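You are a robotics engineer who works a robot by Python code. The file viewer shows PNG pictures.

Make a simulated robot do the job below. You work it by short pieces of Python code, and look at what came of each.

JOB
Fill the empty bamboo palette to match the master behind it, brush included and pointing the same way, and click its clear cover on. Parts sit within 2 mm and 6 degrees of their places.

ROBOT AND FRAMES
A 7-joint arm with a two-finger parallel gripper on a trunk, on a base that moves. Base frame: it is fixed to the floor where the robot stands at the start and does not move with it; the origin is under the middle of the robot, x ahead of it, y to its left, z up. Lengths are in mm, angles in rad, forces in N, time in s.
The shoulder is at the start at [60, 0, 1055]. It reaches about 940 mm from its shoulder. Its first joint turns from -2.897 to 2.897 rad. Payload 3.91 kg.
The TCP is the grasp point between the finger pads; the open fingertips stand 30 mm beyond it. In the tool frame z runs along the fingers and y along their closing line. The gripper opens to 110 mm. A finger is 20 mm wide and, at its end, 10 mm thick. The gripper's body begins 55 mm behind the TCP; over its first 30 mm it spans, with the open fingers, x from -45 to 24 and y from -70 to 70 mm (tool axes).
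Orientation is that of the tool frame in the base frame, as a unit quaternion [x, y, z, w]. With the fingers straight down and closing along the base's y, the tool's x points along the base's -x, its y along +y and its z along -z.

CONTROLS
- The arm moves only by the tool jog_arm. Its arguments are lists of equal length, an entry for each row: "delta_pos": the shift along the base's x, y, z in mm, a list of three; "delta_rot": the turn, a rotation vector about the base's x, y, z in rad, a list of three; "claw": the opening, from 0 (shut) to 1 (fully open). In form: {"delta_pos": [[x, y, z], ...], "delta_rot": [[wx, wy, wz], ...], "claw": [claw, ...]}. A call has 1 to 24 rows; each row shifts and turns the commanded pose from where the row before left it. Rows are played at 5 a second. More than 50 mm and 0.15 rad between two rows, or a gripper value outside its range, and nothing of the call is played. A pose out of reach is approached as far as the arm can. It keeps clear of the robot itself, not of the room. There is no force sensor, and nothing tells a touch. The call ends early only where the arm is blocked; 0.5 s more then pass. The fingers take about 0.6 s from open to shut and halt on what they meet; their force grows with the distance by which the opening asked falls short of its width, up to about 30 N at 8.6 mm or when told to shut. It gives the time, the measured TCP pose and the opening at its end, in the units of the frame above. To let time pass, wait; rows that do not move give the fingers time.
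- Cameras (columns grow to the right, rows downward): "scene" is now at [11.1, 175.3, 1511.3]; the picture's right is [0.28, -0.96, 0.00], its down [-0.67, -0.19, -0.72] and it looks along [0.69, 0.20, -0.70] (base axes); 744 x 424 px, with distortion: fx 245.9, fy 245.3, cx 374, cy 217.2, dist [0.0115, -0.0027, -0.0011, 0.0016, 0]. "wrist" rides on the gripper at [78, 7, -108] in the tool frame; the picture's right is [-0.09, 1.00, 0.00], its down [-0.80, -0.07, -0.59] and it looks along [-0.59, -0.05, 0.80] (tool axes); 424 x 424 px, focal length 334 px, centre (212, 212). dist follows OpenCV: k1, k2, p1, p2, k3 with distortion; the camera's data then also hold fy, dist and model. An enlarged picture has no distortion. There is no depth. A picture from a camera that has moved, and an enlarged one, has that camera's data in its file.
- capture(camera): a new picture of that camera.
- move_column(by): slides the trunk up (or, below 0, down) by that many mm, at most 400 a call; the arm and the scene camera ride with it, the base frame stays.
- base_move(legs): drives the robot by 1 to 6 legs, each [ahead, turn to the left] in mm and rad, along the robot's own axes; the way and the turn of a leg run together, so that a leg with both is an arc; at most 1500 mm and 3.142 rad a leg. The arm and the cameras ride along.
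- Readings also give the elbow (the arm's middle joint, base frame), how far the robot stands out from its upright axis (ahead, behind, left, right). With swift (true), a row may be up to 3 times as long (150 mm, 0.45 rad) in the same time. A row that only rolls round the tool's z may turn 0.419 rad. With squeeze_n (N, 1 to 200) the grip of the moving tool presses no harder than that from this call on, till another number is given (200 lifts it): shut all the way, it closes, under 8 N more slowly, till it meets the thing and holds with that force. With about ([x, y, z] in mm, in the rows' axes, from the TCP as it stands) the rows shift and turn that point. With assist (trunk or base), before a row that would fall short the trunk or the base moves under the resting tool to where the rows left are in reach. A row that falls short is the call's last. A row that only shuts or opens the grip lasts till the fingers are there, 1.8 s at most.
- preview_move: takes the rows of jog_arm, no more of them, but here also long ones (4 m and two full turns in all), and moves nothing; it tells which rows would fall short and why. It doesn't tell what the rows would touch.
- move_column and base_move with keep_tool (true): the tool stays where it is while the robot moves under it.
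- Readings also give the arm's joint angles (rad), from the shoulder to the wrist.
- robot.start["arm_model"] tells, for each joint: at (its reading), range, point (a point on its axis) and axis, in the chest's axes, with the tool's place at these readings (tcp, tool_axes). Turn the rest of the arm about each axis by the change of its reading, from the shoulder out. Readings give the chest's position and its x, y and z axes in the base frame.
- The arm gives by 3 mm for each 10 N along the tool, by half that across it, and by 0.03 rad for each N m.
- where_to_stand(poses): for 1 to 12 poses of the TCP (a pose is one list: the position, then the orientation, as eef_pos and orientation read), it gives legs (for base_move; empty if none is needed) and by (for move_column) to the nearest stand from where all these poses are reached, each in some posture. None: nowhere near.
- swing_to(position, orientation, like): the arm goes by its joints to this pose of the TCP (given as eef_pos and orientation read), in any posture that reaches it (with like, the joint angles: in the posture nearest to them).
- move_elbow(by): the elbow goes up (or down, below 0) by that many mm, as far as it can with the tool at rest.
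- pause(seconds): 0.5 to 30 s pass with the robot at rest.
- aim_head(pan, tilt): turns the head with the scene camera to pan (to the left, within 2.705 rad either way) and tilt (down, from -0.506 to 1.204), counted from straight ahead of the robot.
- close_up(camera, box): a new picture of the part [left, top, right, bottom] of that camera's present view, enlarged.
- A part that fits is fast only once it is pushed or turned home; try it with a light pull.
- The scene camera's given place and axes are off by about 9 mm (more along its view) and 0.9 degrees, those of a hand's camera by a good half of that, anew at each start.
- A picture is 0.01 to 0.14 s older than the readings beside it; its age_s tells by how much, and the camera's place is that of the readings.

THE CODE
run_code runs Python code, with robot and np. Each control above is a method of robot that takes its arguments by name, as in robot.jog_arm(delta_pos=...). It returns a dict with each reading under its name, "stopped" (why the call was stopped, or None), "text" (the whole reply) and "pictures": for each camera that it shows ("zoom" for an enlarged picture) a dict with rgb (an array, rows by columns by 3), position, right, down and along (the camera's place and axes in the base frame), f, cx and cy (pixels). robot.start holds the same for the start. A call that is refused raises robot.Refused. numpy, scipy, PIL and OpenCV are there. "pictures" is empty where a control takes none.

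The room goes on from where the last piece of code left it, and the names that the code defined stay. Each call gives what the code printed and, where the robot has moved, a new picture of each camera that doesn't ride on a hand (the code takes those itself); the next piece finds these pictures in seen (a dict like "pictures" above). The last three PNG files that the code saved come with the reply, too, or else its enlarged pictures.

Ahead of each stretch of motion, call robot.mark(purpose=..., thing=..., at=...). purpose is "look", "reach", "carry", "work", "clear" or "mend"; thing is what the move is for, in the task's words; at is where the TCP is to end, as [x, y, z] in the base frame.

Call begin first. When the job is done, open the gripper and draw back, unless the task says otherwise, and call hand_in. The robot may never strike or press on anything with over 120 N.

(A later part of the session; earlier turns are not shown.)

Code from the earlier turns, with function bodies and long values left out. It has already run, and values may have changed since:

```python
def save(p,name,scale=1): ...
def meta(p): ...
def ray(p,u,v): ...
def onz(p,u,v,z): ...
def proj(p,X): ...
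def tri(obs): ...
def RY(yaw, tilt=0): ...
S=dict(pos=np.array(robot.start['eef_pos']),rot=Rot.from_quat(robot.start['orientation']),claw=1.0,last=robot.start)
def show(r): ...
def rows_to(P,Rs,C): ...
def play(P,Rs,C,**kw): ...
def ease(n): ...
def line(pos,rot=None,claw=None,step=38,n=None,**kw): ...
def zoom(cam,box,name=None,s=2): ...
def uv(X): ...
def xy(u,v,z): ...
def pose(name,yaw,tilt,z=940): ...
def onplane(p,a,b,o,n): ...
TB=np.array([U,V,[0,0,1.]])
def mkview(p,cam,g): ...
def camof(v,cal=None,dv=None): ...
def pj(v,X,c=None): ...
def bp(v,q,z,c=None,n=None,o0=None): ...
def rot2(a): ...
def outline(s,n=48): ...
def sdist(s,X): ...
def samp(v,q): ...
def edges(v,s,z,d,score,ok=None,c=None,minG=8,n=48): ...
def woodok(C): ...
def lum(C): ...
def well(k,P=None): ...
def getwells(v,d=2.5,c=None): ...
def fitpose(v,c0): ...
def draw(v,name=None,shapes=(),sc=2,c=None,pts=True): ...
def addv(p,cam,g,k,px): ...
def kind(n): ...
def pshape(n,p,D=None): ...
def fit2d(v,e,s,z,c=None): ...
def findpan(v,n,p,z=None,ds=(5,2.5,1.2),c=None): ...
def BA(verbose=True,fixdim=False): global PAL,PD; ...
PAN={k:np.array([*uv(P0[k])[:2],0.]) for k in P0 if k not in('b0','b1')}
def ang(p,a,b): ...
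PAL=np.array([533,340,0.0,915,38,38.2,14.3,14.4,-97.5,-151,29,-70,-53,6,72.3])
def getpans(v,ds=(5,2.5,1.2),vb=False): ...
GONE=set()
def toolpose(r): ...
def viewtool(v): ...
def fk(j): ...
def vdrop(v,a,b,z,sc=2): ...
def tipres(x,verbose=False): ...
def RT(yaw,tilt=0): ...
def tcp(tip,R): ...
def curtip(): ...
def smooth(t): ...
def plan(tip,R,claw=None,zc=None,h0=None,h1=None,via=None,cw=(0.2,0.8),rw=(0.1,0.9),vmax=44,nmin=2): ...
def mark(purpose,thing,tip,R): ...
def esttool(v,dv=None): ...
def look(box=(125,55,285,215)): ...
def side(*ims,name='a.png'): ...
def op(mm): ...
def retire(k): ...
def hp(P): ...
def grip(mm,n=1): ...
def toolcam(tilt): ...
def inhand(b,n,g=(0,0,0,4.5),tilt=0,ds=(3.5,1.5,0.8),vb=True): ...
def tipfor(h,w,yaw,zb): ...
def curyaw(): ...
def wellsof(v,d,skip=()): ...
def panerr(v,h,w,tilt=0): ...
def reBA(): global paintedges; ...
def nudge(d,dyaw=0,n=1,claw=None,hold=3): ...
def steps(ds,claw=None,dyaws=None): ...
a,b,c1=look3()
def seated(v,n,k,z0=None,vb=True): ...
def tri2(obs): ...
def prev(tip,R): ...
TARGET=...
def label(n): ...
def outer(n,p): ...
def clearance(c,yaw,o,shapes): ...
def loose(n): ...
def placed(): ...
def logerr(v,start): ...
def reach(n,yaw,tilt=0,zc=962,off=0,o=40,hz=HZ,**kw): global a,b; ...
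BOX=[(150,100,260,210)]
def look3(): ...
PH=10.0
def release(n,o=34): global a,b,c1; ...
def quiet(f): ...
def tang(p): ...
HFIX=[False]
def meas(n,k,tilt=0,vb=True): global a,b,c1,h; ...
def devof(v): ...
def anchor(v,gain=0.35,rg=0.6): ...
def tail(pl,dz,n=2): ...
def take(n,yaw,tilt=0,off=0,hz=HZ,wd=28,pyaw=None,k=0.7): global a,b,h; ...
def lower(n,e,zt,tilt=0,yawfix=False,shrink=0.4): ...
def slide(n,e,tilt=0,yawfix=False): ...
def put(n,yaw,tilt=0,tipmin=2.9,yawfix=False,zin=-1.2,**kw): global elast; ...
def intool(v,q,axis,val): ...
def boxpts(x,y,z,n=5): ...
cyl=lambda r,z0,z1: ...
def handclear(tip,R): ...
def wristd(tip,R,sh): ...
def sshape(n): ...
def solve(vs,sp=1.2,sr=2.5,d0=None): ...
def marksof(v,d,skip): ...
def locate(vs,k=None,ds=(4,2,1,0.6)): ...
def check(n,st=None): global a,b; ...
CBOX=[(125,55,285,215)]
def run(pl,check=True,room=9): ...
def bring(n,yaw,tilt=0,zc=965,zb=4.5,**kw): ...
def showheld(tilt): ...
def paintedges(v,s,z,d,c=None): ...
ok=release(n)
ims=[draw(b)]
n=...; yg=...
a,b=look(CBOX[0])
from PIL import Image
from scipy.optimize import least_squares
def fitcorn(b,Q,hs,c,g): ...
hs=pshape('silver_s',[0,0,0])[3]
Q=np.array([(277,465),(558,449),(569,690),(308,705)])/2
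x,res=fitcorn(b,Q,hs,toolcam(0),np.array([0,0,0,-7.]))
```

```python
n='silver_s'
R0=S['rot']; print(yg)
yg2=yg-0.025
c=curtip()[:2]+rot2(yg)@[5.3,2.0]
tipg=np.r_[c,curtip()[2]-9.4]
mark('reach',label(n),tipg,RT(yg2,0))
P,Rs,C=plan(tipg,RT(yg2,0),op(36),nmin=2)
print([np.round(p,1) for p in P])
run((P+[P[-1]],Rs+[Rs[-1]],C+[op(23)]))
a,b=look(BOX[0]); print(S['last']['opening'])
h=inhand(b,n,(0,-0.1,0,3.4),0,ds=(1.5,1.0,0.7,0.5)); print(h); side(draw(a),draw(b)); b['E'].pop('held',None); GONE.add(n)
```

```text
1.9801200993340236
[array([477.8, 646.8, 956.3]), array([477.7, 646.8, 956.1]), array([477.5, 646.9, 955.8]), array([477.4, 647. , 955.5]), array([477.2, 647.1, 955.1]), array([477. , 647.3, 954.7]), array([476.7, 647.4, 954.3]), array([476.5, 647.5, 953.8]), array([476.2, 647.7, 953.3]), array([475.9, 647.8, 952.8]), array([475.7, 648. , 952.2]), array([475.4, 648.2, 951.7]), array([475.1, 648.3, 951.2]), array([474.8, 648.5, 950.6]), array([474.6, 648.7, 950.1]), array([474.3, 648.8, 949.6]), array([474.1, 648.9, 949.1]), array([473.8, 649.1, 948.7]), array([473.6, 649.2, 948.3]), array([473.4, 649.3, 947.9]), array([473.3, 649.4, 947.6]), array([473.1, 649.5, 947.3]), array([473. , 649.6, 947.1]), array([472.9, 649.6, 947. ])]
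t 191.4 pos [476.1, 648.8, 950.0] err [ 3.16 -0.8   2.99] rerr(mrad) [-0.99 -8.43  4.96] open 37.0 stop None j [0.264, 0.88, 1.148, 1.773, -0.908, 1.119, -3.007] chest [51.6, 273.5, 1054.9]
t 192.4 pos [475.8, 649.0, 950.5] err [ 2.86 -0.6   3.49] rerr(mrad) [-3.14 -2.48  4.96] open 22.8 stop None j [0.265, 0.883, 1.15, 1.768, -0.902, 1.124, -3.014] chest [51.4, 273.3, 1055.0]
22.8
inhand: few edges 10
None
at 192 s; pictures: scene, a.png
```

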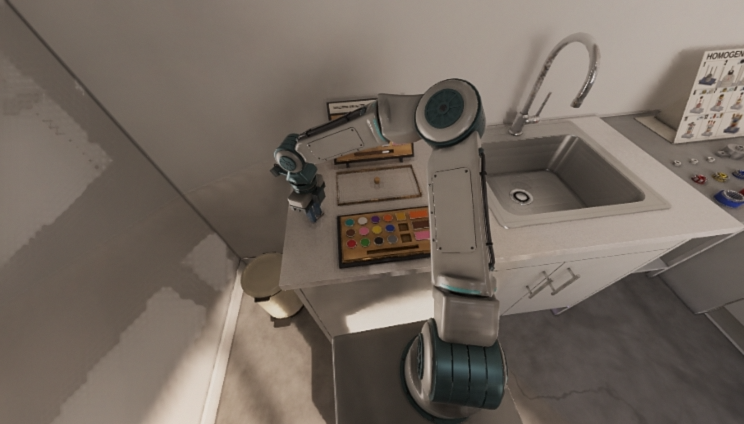

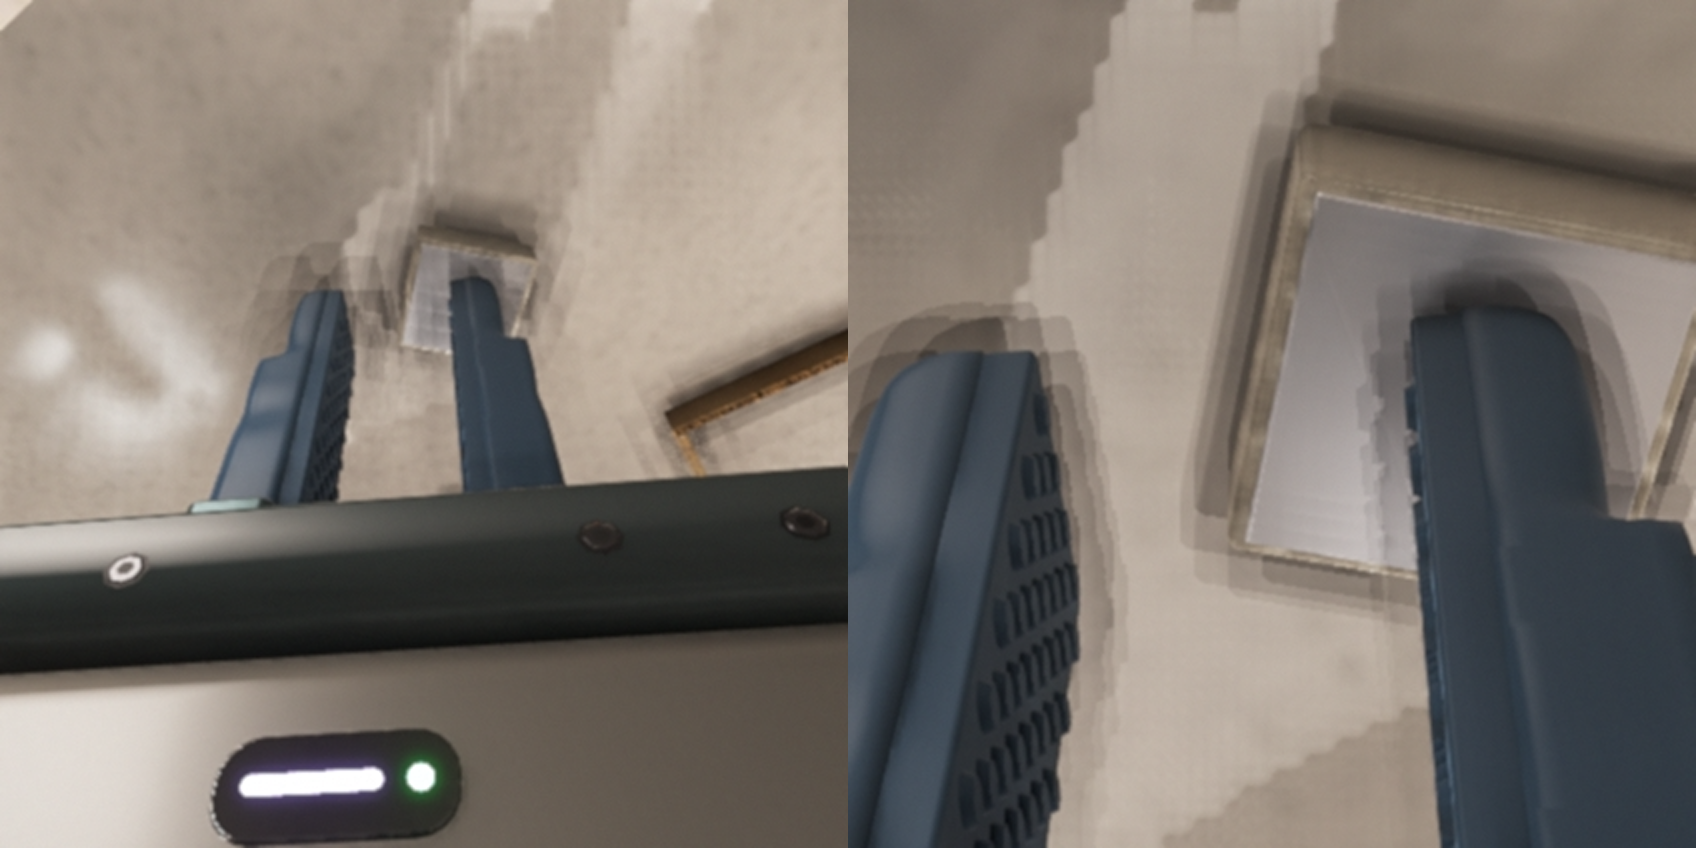

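```python
from scipy.spatial.transform import Rotation as Rot_
Rprev_=R0
R0=Rot_.from_matrix(np.diag([-1.,1,-1]))
print('RT check',(RT(1.9801200993340236,0)*Rprev_.inv()).magnitude())
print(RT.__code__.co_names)
GONE.discard('silver_s')
def curyaw():
    M_=TB@S['rot'].as_matrix() if isinstance(TB,np.ndarray) else (TB*S['rot']).as_matrix()
    return np.arctan2(-M_[1,0],-M_[0,0])
print('yaw now',curyaw(), curtip())
a,b=look((170,80,310,220))
side(draw(a),draw(b))
# names that helpers use as globals, to avoid overwriting them
import types
used=set()
for k_,f_ in list(globals().items()):
    if isinstance(f_,types.FunctionType) and f_.__globals__ is globals():
        st_=[f_.__code__]
        while st_:
            co_=st_.pop(); used|=set(co_.co_names); st_+=[c_ for c_ in co_.co_consts if isinstance(c_,types.CodeType)]
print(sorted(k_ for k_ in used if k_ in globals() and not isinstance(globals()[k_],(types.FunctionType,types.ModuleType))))
```

```text
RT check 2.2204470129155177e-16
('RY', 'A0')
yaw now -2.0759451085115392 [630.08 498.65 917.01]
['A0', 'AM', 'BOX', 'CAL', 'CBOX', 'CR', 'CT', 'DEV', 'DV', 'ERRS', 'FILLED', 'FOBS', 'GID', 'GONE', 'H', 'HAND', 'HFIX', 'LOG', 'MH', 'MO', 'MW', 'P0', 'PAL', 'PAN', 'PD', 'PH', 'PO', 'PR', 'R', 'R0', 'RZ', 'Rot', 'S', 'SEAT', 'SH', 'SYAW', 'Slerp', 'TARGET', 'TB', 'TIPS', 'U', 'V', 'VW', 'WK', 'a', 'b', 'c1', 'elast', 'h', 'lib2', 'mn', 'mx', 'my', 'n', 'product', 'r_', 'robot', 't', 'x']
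at 192 s; pictures: a.png
```

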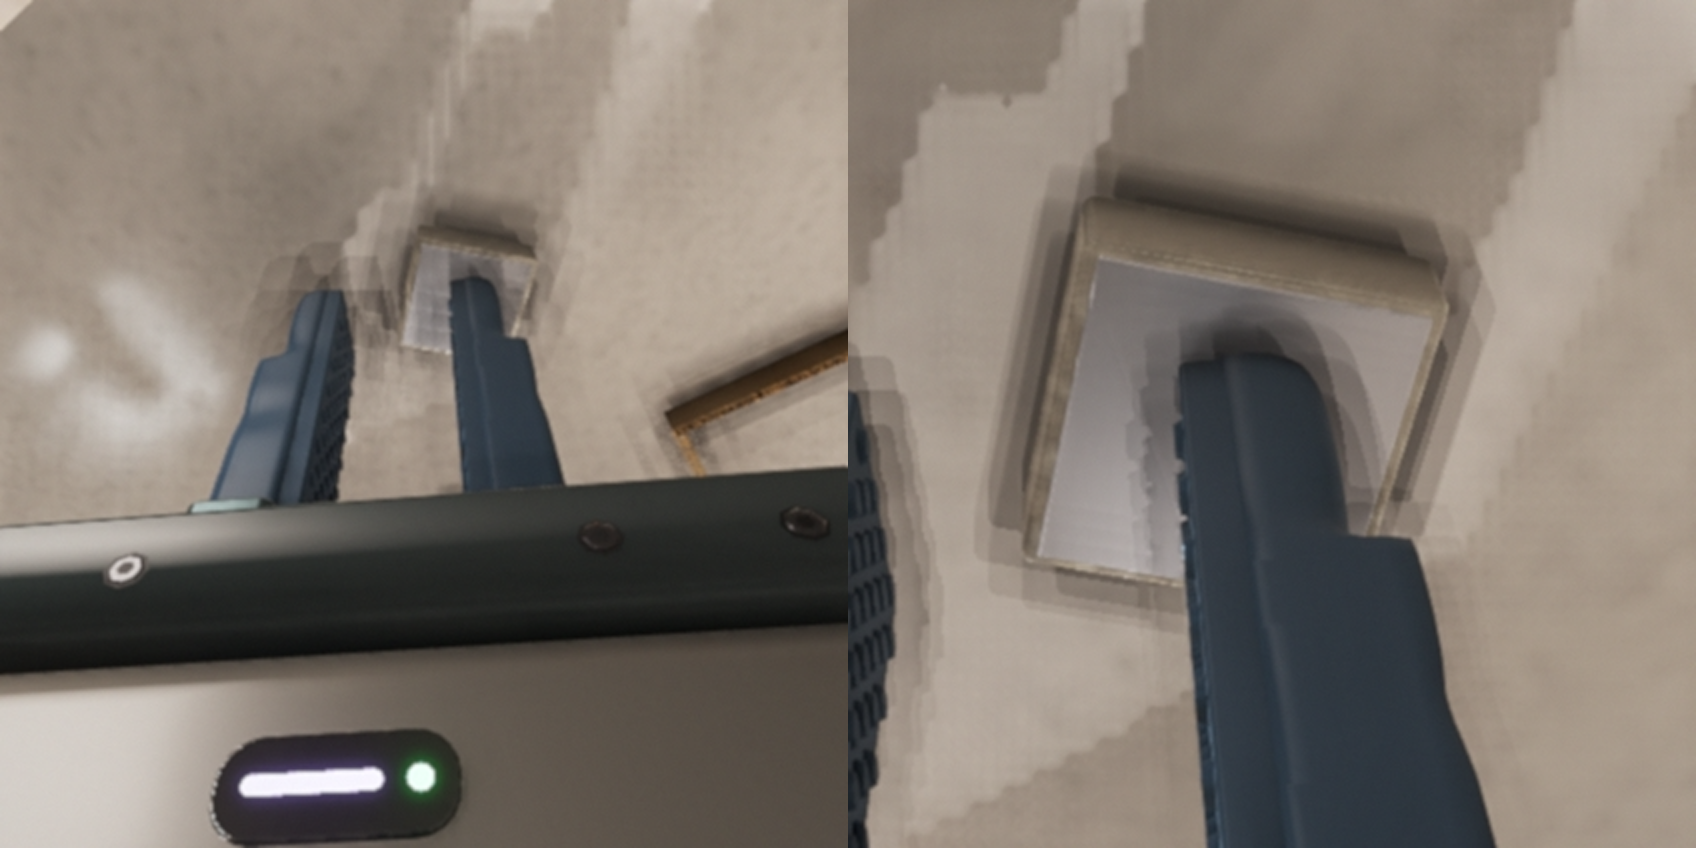

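```python
Q=np.array([(252,259),(583,318),(190,556)])/2
xx,res=fitcorn(b,Q,hs,toolcam(0),np.array([0,14,-0.3,-1.])); print(xx,res)
hh=inhand(b,'silver_s',xx,0,ds=(1.0,0.7,0.5)); print(hh); side(draw(b)); b['E'].pop('held',None)
t_,R_=esttool(a); print('est tip',t_+R_@[0,0,30], 'cmd',curtip())
yw=curyaw()
for q_ in (xx,hh):
    if q_ is not None: print('pan', (t_+R_@[0,0,30])[:2]+rot2(yw)@q_[:2], (yw+q_[2])%(np.pi/2))
print(S['last']['text'])
```

```text
[-1.79 15.64 -0.28 -1.89] [-0.78 -0.25  0.28  0.58  0.56 -0.36]
inhand: few edges 0
None
est tip [632.51 496.99 918.57] cmd [630.08 498.65 917.01]
pan [647.07 490.99] 0.7845572122866709
clock: 192.4
eef_pos: [475.8, 649.0, 950.5]
orientation: [0.783, 0.622, 0.0, 0.002]
opening: 22.8
joint angles: [0.265, 0.883, 1.15, 1.768, -0.902, 1.124, -3.014]
elbow: [412.9, 327.7, 1287.5]
joints allow a turn about the tool's z of: [6.283, -0.175]
trunk travel left (down, up): [-501.0, 109.0]
robot x, y, heading: [52.8, 273.6, 0.274]
stands out: [576.0, 250.0, 337.0, 258.0]
chest position: [51.4, 273.3, 1055.0]
chest axes: [[0.9617, 0.2739, 0.0004], [-0.2739, 0.9617, 0.0002], [-0.0003, -0.0003, 1.0]]
head pan, tilt: [-0.15, 0.902]
at 192 s; pictures: a.png
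```

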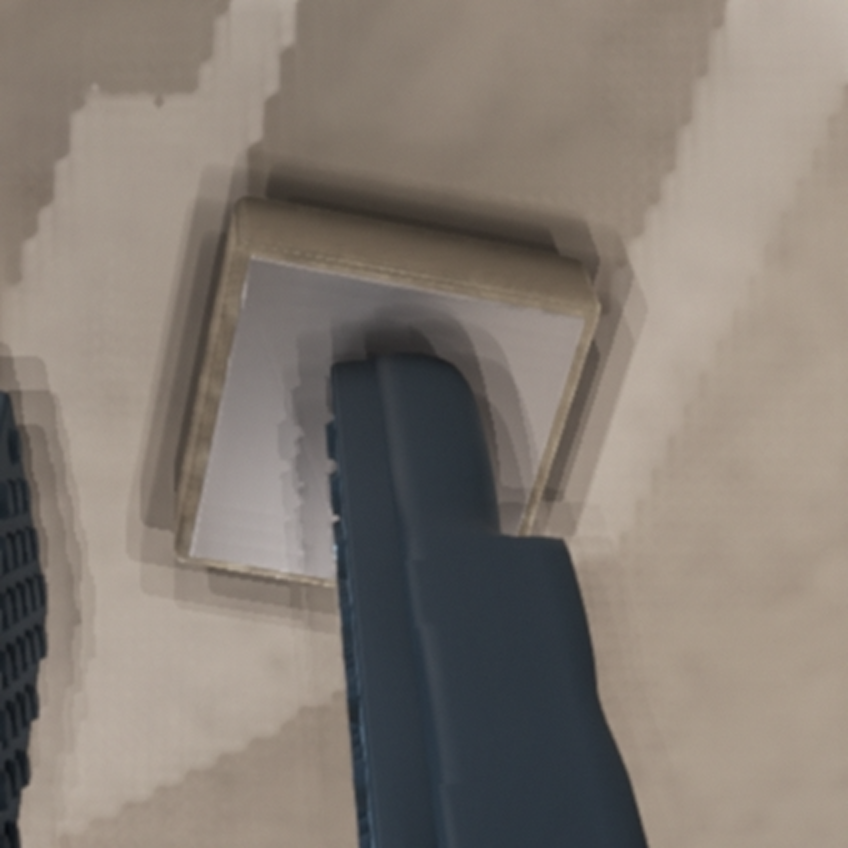

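```python
yg=curyaw()+xx[2]
cp=curtip(); tgt=np.r_[cp[:2]+rot2(curyaw())@xx[:2]+[0.8,-0.5],926.0]
mark('mend',label('silver_s'),tgt,RT(yg,0))
d_=tgt-cp; print(d_)
steps([[0,0,7],[d_[0]*0.35,d_[1]*0.35,4],[d_[0]*0.45,d_[1]*0.45,0],[d_[0]*0.2,d_[1]*0.2,d_[2]-11]],claw=op(42),dyaws=[0,xx[2]*0.4,xx[2]*0.4,xx[2]*0.2]) if False else None
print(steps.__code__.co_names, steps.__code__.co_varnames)
import dis
dis.dis(steps)
```

```text
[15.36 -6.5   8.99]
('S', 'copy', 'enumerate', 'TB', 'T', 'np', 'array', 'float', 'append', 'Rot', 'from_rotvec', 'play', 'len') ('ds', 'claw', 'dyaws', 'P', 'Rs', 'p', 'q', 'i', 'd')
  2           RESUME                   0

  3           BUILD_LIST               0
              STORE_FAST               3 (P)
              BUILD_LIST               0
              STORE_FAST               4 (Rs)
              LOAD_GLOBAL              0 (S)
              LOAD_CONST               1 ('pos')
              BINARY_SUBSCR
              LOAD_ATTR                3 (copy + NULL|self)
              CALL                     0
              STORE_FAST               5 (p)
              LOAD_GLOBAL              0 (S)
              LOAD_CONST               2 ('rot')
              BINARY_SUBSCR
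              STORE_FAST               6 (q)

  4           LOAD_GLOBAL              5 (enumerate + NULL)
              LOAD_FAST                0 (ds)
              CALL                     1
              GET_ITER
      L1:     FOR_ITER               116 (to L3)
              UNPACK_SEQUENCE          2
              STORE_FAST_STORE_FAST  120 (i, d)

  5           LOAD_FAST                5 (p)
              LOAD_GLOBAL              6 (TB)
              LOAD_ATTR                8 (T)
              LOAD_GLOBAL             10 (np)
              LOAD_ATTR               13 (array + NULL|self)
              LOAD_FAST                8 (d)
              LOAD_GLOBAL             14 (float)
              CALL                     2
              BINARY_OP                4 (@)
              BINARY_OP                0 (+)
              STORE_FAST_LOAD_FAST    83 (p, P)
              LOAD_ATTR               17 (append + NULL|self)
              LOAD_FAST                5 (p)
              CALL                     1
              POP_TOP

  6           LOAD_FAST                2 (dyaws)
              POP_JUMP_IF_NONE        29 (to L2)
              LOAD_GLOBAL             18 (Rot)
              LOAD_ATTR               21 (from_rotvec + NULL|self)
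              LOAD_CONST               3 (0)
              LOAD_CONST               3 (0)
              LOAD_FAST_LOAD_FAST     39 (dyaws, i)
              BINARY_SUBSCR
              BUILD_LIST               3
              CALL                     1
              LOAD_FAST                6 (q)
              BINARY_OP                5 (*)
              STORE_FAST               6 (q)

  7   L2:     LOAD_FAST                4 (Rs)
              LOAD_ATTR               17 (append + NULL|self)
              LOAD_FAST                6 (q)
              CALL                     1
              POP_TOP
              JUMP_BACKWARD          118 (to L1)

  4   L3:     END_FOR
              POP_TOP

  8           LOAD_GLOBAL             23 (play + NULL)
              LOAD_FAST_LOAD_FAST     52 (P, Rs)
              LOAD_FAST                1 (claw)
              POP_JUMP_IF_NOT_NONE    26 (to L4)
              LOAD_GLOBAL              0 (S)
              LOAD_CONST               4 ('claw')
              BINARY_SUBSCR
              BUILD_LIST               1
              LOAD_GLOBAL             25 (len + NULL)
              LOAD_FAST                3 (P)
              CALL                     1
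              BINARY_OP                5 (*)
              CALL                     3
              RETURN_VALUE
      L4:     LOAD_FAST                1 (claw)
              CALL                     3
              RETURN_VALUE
at 192 s; pictures: none, as the robot has not moved
```

```python
mark('mend',label('silver_s'),tgt,RT(yg,0))
steps([[0,0,7],[d_[0]*0.35,d_[1]*0.35,4],[d_[0]*0.45,d_[1]*0.45,0],[d_[0]*0.2,d_[1]*0.2,d_[2]-11]],claw=[op(23),op(32),op(42),op(42)],dyaws=[0,xx[2]*0.4,xx[2]*0.4,xx[2]*0.2])
a,b=look(CBOX[0]); side(draw(a),draw(b)); print(curyaw(),curtip())
```

```text
t 193.6 pos [492.1, 647.5, 954.3] err [ 2.62  0.04 -1.7 ] rerr(mrad) [ 3.74 -2.45  2.33] open 41.7 stop None j [0.251, 0.853, 1.098, 1.728, -0.846, 1.11, -2.805] chest [51.7, 273.7, 1055.0]
-2.357035441303122 [645.43 492.15 926.  ]
at 194 s; pictures: scene, a.png
```

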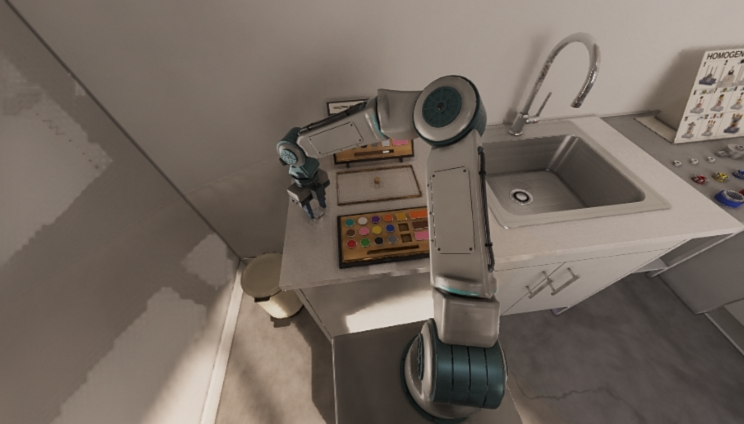

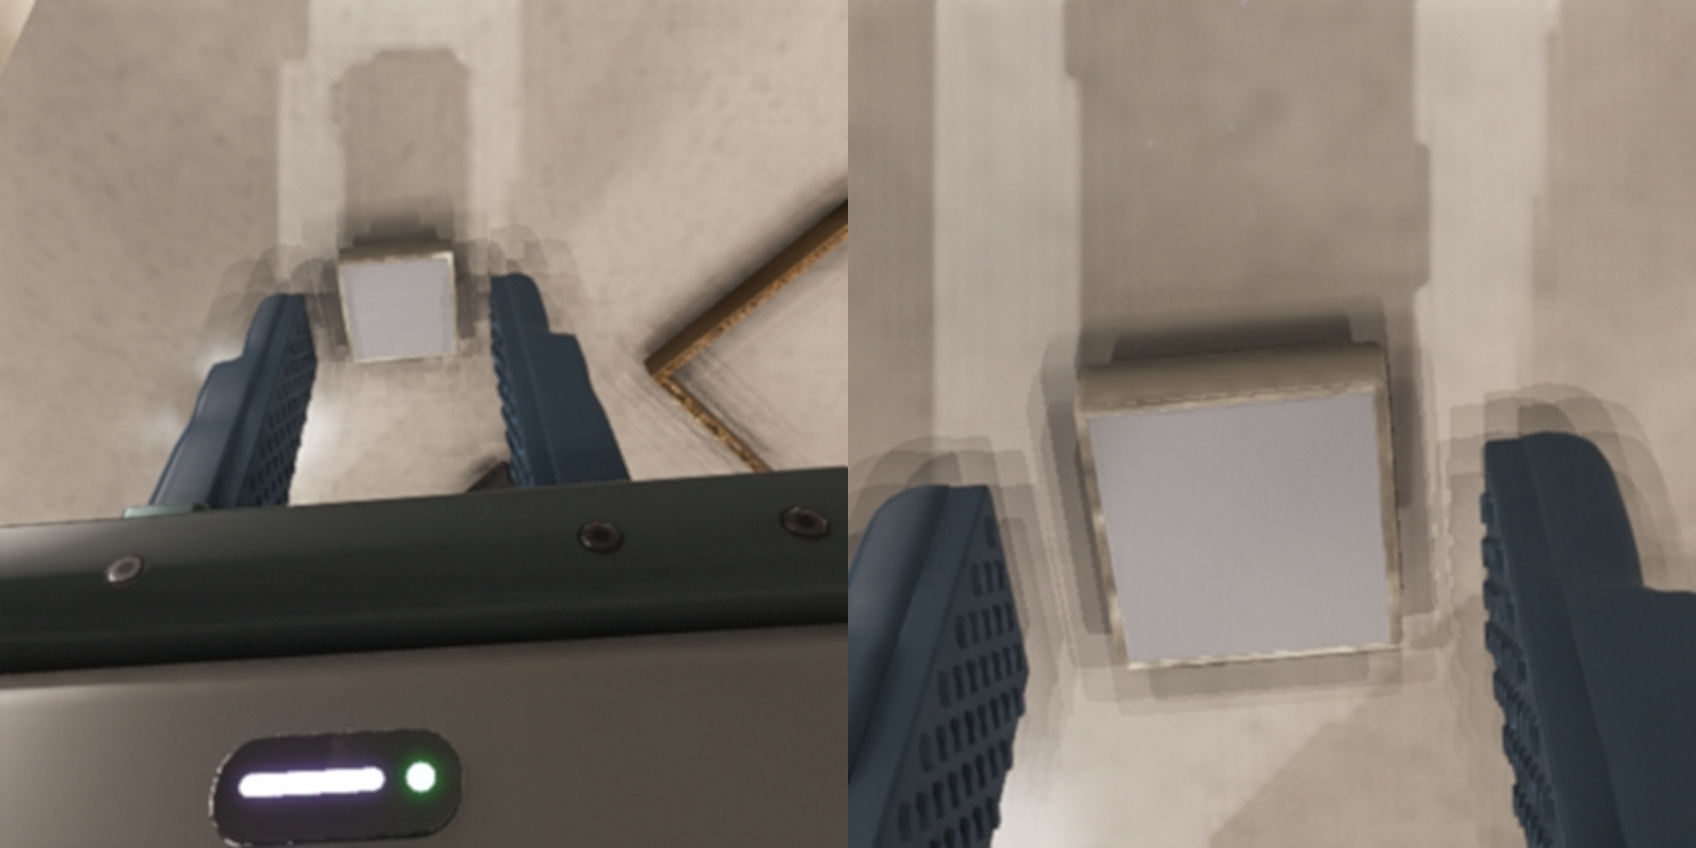

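```python
Q=np.array([(241,418),(527,391),(542,643),(281,662)])/2
xx,res=fitcorn(b,Q,hs,toolcam(0),np.array([0,0,0,-7.])); print(xx,res)
hh=inhand(b,'silver_s',xx,0,ds=(1.0,0.7,0.5)); print(hh); side(draw(b)); b['E'].pop('held',None)
t_,R_=esttool(a); print('est tip',t_+R_@[0,0,30], 'cmd',curtip())
```

```text
[ 0.75 -0.25 -0.01 -6.71] [-0.49 -0.64 -0.1   1.    0.46 -0.45  0.19  0.05]
  in hand [-2.482, -0.376, -0.002, -0.367] n 39 res 0.056 | free tilt [-2.24 -0.43  0.   -0.91] [  2. -17.] 0.047
[-2.48 -0.38 -0.   -0.37]
est tip [647.79 490.75 924.39] cmd [645.43 492.15 926.  ]
at 194 s; pictures: a.png
```

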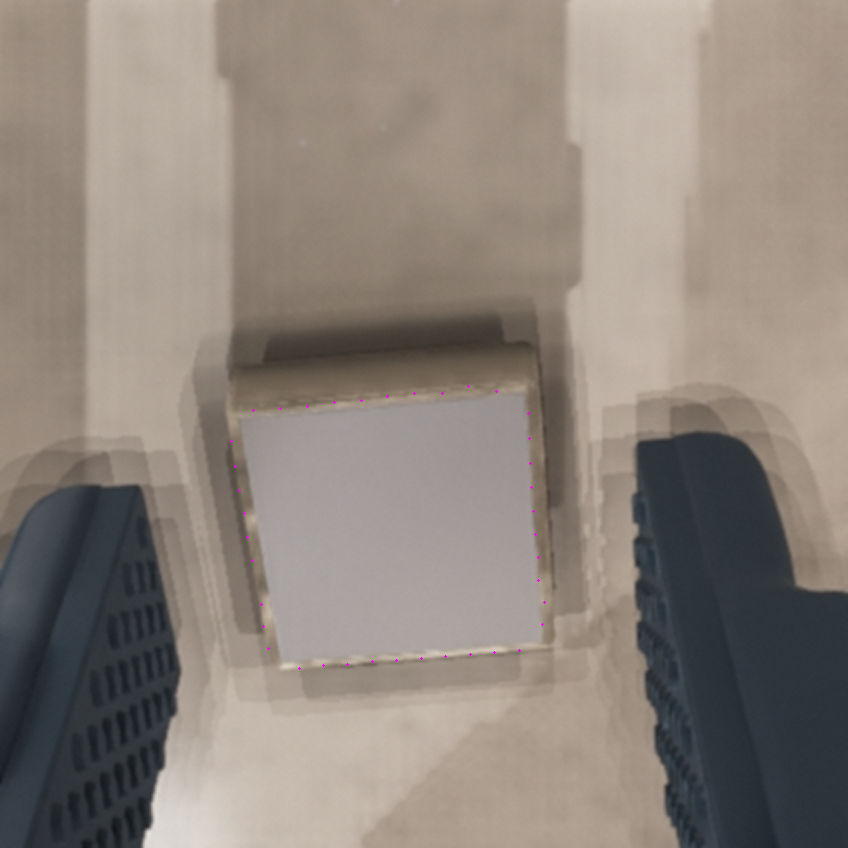

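```python
n='silver_s'; yg=curyaw()
dd=rot2(yg)@[0.6,-0.25]
mark('mend',label(n),curtip()+[*dd,-10.4],RT(yg,0))
steps([[*dd,-6.4],[0,0,-4.0],[0,0,0]],claw=[op(38),op(36),op(23)])
a,b=look(BOX[0]); print(S['last']['opening']); GONE.add(n)
side(draw(a),draw(b))
```

```text
t 194.9 pos [492.2, 647.9, 943.5] err [ 3.23  0.84 -2.1 ] rerr(mrad) [ 3.74 -2.45  2.33] open 27.1 stop None j [0.246, 0.866, 1.084, 1.735, -0.86, 1.093, -2.798] chest [51.7, 273.7, 1055.0]
27.1
at 195 s; pictures: scene, a.png
```

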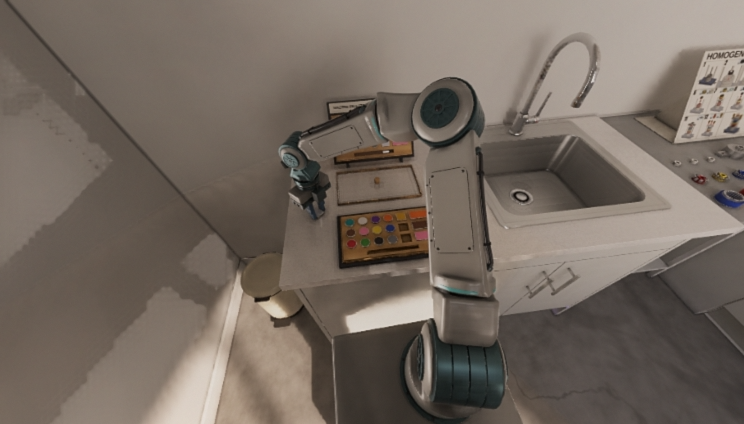

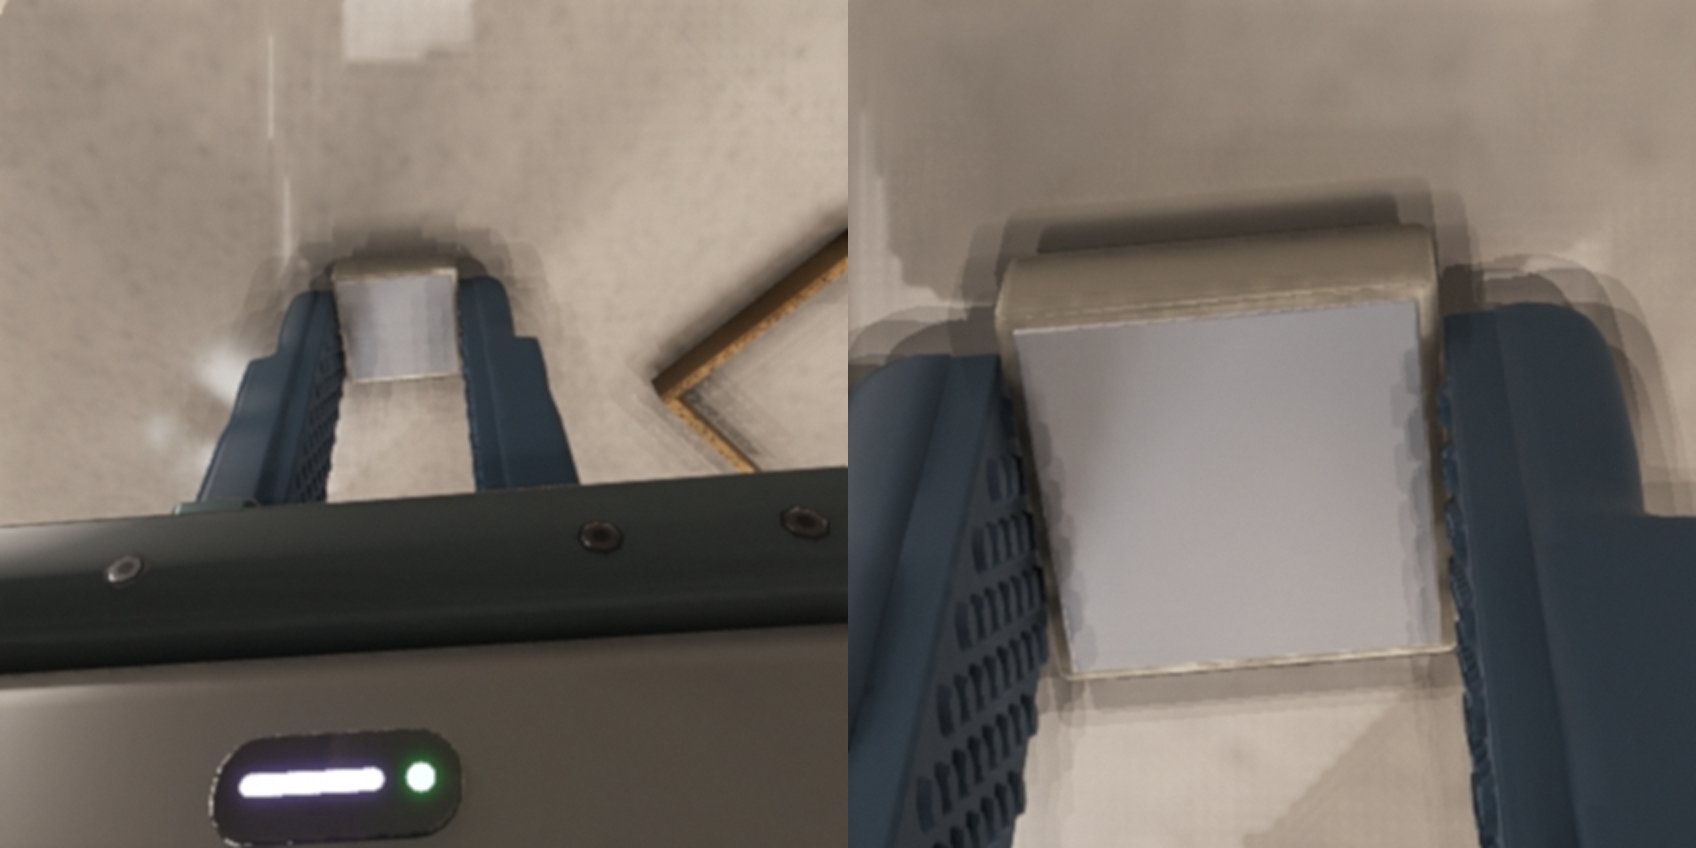

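```python
Q=np.array([(166,332),(569,300),(595,644),(226,671)])/2
xx,res=fitcorn(b,Q,hs,toolcam(0),np.array([0,0,0,3.5])); print(xx,res)
def tone(C): 
    return (C[:,0]+C[:,1]-2*C[:,2])/(C.sum(1)+20)*1500
from PIL import ImageDraw
def crops(v,Q,r=14,s=14,name='c.png'):
    ims=[]
    for q in Q:
        x0,y0=int(round(q[0]))-r,int(round(q[1]))-r
        im=Image.fromarray(v['rgb']).crop((x0,y0,x0+2*r,y0+2*r)).resize((2*r*s,2*r*s),Image.BICUBIC)
        d=ImageDraw.Draw(im); cx_,cy_=(q[0]-x0)*s,(q[1]-y0)*s
        d.line([cx_-8,cy_,cx_+8,cy_],fill=(255,0,0)); d.line([cx_,cy_-8,cx_,cy_+8],fill=(255,0,0)); ims.append(np.array(im))
    Image.fromarray(np.concatenate(ims,1)).save(name)
crops(b,Q)
hh=inhand(b,'silver_s',xx,0,ds=(0.7,0.5)); print(hh); side(draw(b)); b['E'].pop('held',None)
t_,R_=esttool(a); print('est tip',t_+R_@[0,0,30], 'cmd',curtip())
```

```text
[ 0.18  0.01 -0.    3.63] [-0.01  0.49  0.75 -0.52 -0.89 -0.34  0.08  0.37]
  in hand [-0.426, -0.064, -0.002, 5.408] n 35 res 0.089 | free tilt [ 0.57 -0.14  0.    3.27] [ 11. -56.] 0.037
[-0.43 -0.06 -0.    5.41]
est tip [646.91 489.34 916.  ] cmd [644.83 491.9  915.6 ]
at 195 s; pictures: c.png, a.png
```

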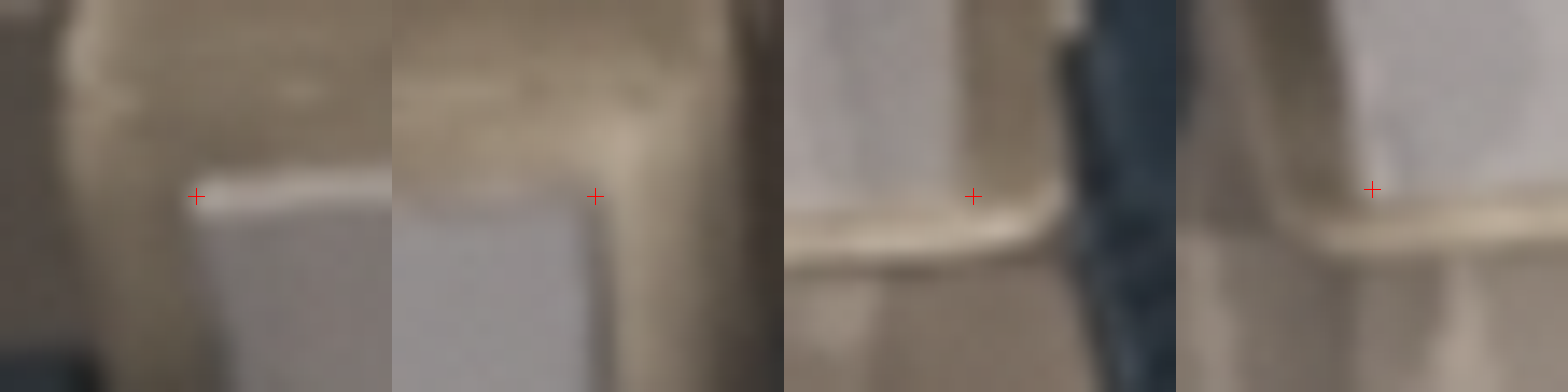

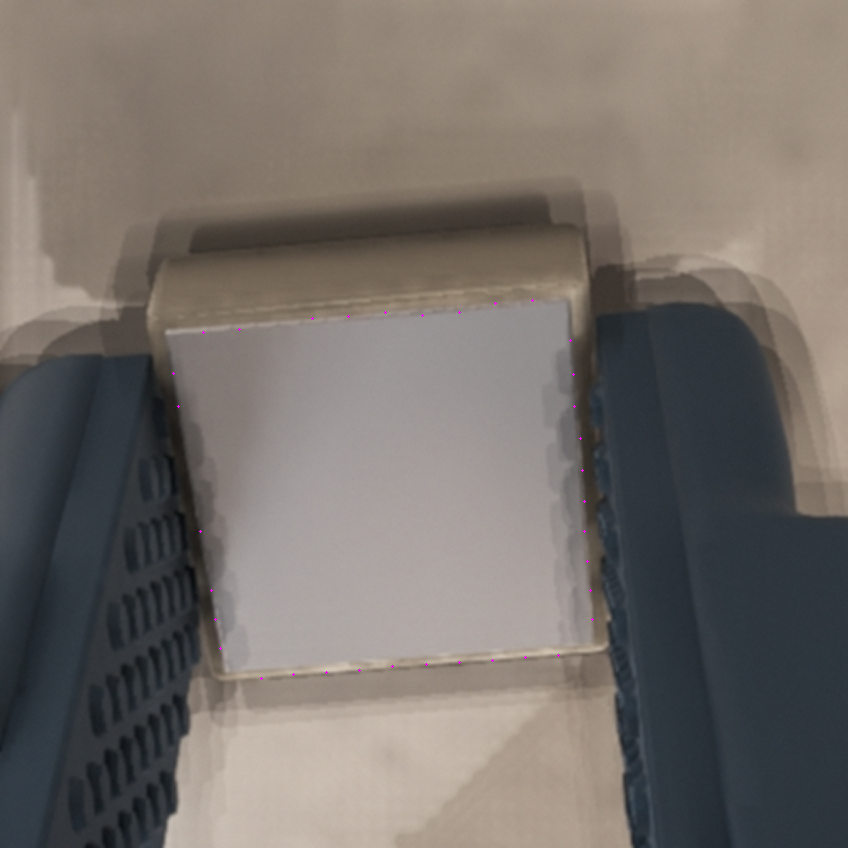

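```python
h=np.array([0.2,-0.05,-0.002,3.7]); HFIX[0]=True; n='silver_s'
yp=np.pi/2+PAL[2]-h[2]
print(TARGET[n], well(TARGET[n]))
e=elast=bring(n,yp,0,zb=4,zc=962)
showheld(0)
```

```text
(2, 4) (np.float64(503.2365287966427), np.float64(245.69242715478336), np.float64(-0.02936227341878206), np.float64(14.342576298062376), np.float64(14.342576298062376), 0)
silver_s finger clearance in the palette (14.8, 'pink_r')
t 200.1 pos [419.7, 376.1, 980.1] err [0.28 1.73 0.25] rerr(mrad) [ 1.58 -1.23  3.55] open 27.1 stop None j [0.798, 0.124, 0.831, 2.368, -0.145, 0.693, -1.403] chest [51.9, 275.1, 1055.1]
t 201.4 pos [421.9, 372.2, 965.8] err [ 3.17  0.55 -0.41] rerr(mrad) [ 0.35 -2.81  9.16] open 27.1 stop None j [0.778, 0.166, 0.808, 2.382, -0.201, 0.653, -1.363] chest [52.0, 275.0, 1055.1]
  in hand [-0.067, 0.041, -0.005, 4.877] n 40 res 0.102 | free tilt [ 0.59 -0.04 -0.01  3.58] [ -6. -35.] 0.027
  dv [ 1.79 -1.28  1.27  2.33 -2.25 -1.54] well edges 148 in 3 res 0.064 pans ['brown_r', 'grey', 'orange_r', 'pink_r']
  ERR [ 1.78 -0.45  3.42] yaw 7.5 lean [-2.36  1.67]
  dev [ 1.77 -0.44 -0.58]
at 201 s; pictures: scene, a.png
```

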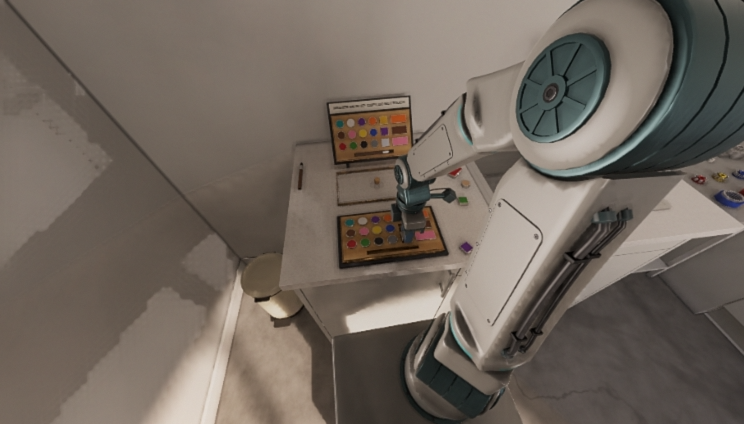

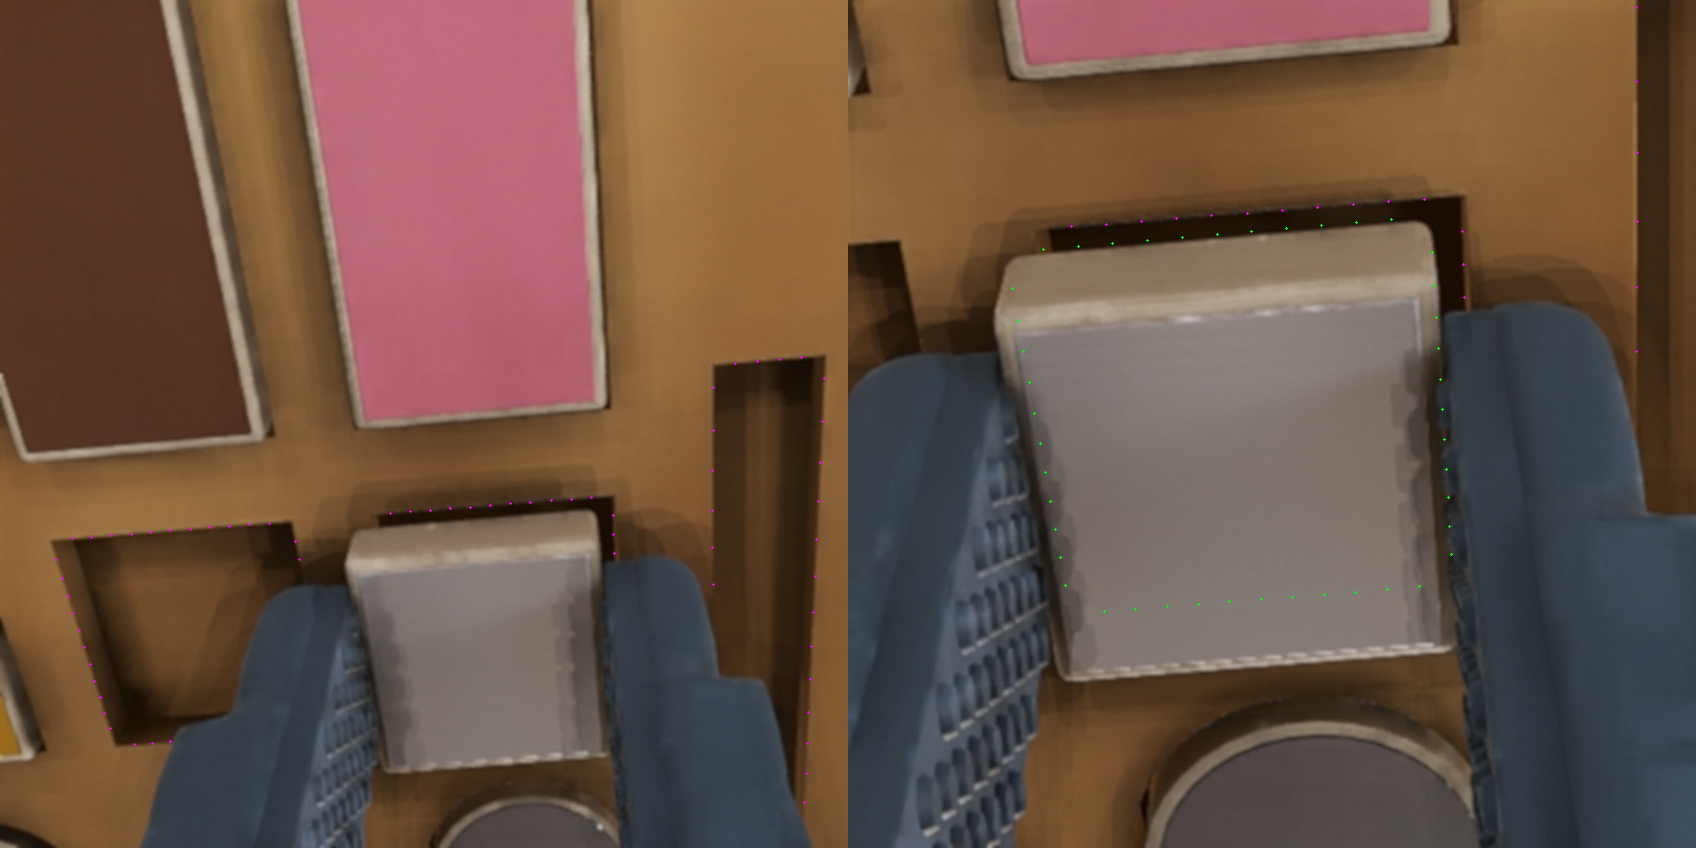

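```python
e=elast=lower(n,e,-3.0,0,True); showheld(0)
```

```text
t 202.2 pos [419.2, 373.4, 958.5] err [ 1.58  1.77 -1.06] rerr(mrad) [-2.48 -3.15  5.4 ] open 27.1 stop None j [0.763, 0.182, 0.798, 2.395, -0.222, 0.63, -1.33] chest [52.1, 275.0, 1055.1]
  in hand [-0.035, 0.037, -0.005, 4.823] n 40 res 0.095 | free tilt [ 0.63 -0.04 -0.01  3.54] [ -9. -33.] 0.024
  dv [ 0.73 -0.08 -0.21  3.5  -2.34 -0.88] well edges 134 in 3 res 0.055 pans ['brown_r', 'grey', 'orange', 'orange_r', 'pink_r']
  ERR [-0.29  0.55 -3.24] yaw -1.6 lean [-3.92  4.  ]
  asked [-1.07  0.27] unasked: tangential 0.72 radial -1.01 z -0.24
at 202 s; pictures: scene, a.png
```

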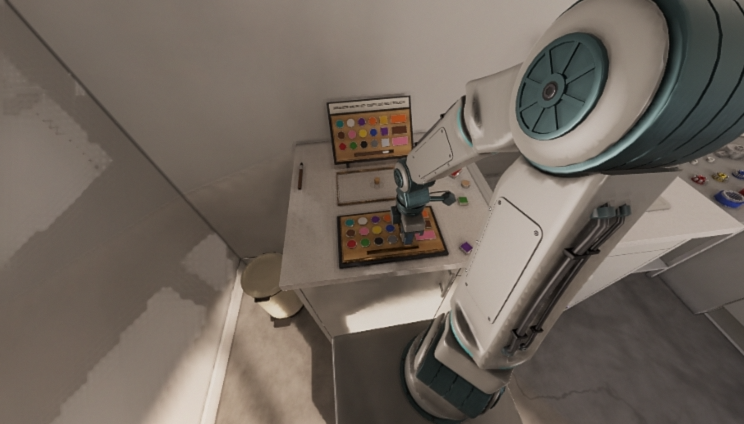

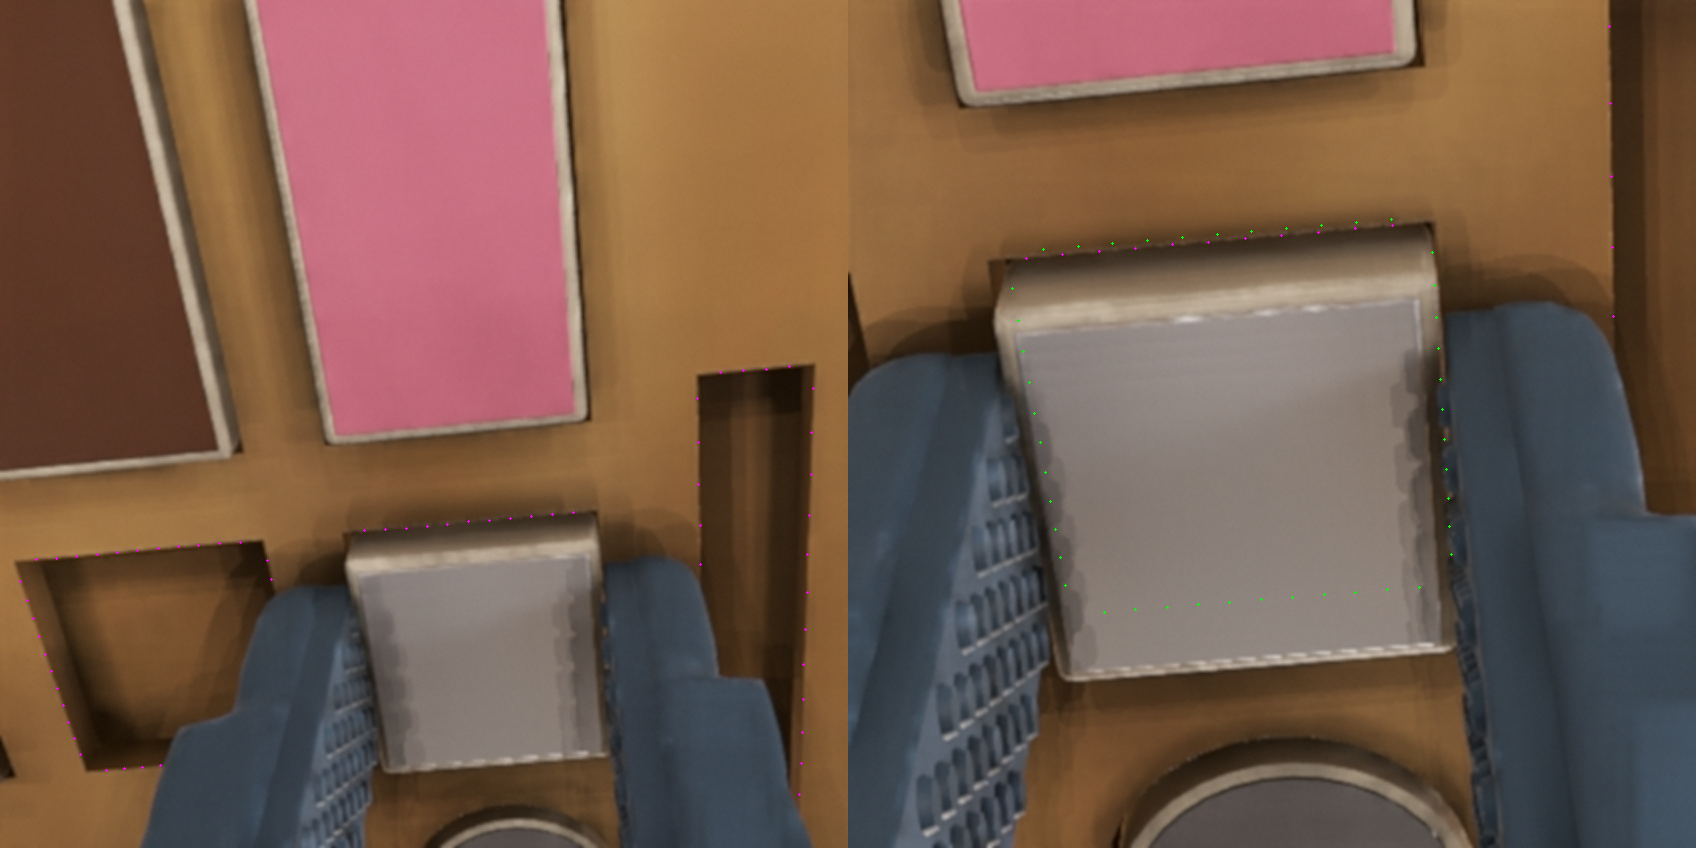

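```python
print(release(n,34)); side(draw(c1),draw(b)); HFIX[0]=False
print(PAN['purple_s'], TARGET['purple_s'], [(k_,PAN[k_]) for k_ in PAN if k_ not in GONE])
```

```text
t 202.9 pos [418.7, 373.2, 958.6] err [ 1.08  1.57 -0.96] rerr(mrad) [ 0.33 -2.81  1.02] open 34.2 stop None j [0.761, 0.18, 0.796, 2.396, -0.222, 0.63, -1.321] chest [51.8, 275.1, 1055.1]
  dv [-0.06 -0.41  1.11  2.25 -4.55 -1.65] well edges 84 in 2 res 0.064 pans ['brown_r', 'grey', 'orange', 'orange_r', 'pink_r']
  seated silver_s [-1.65 -6.03 14.24] yaw 7 n 33 res 0.008 tilt [ 6. -5.]
  seen-commanded: tip [ 0.6   0.36 -0.99] rot [-3.24 -3.22 -2.49]
CHECK THE SEAT
False
[452.37  88.09   0.45] (1, 4) [('purple_s', array([452.37,  88.09,   0.45])), ('red_r', array([759.03,   6.35,  -0.87])), ('tan', array([693.51,  -6.59,  -0.  ])), ('green_s', array([621.08,  31.16,  -0.16]))]
at 203 s; pictures: scene, a.png
```

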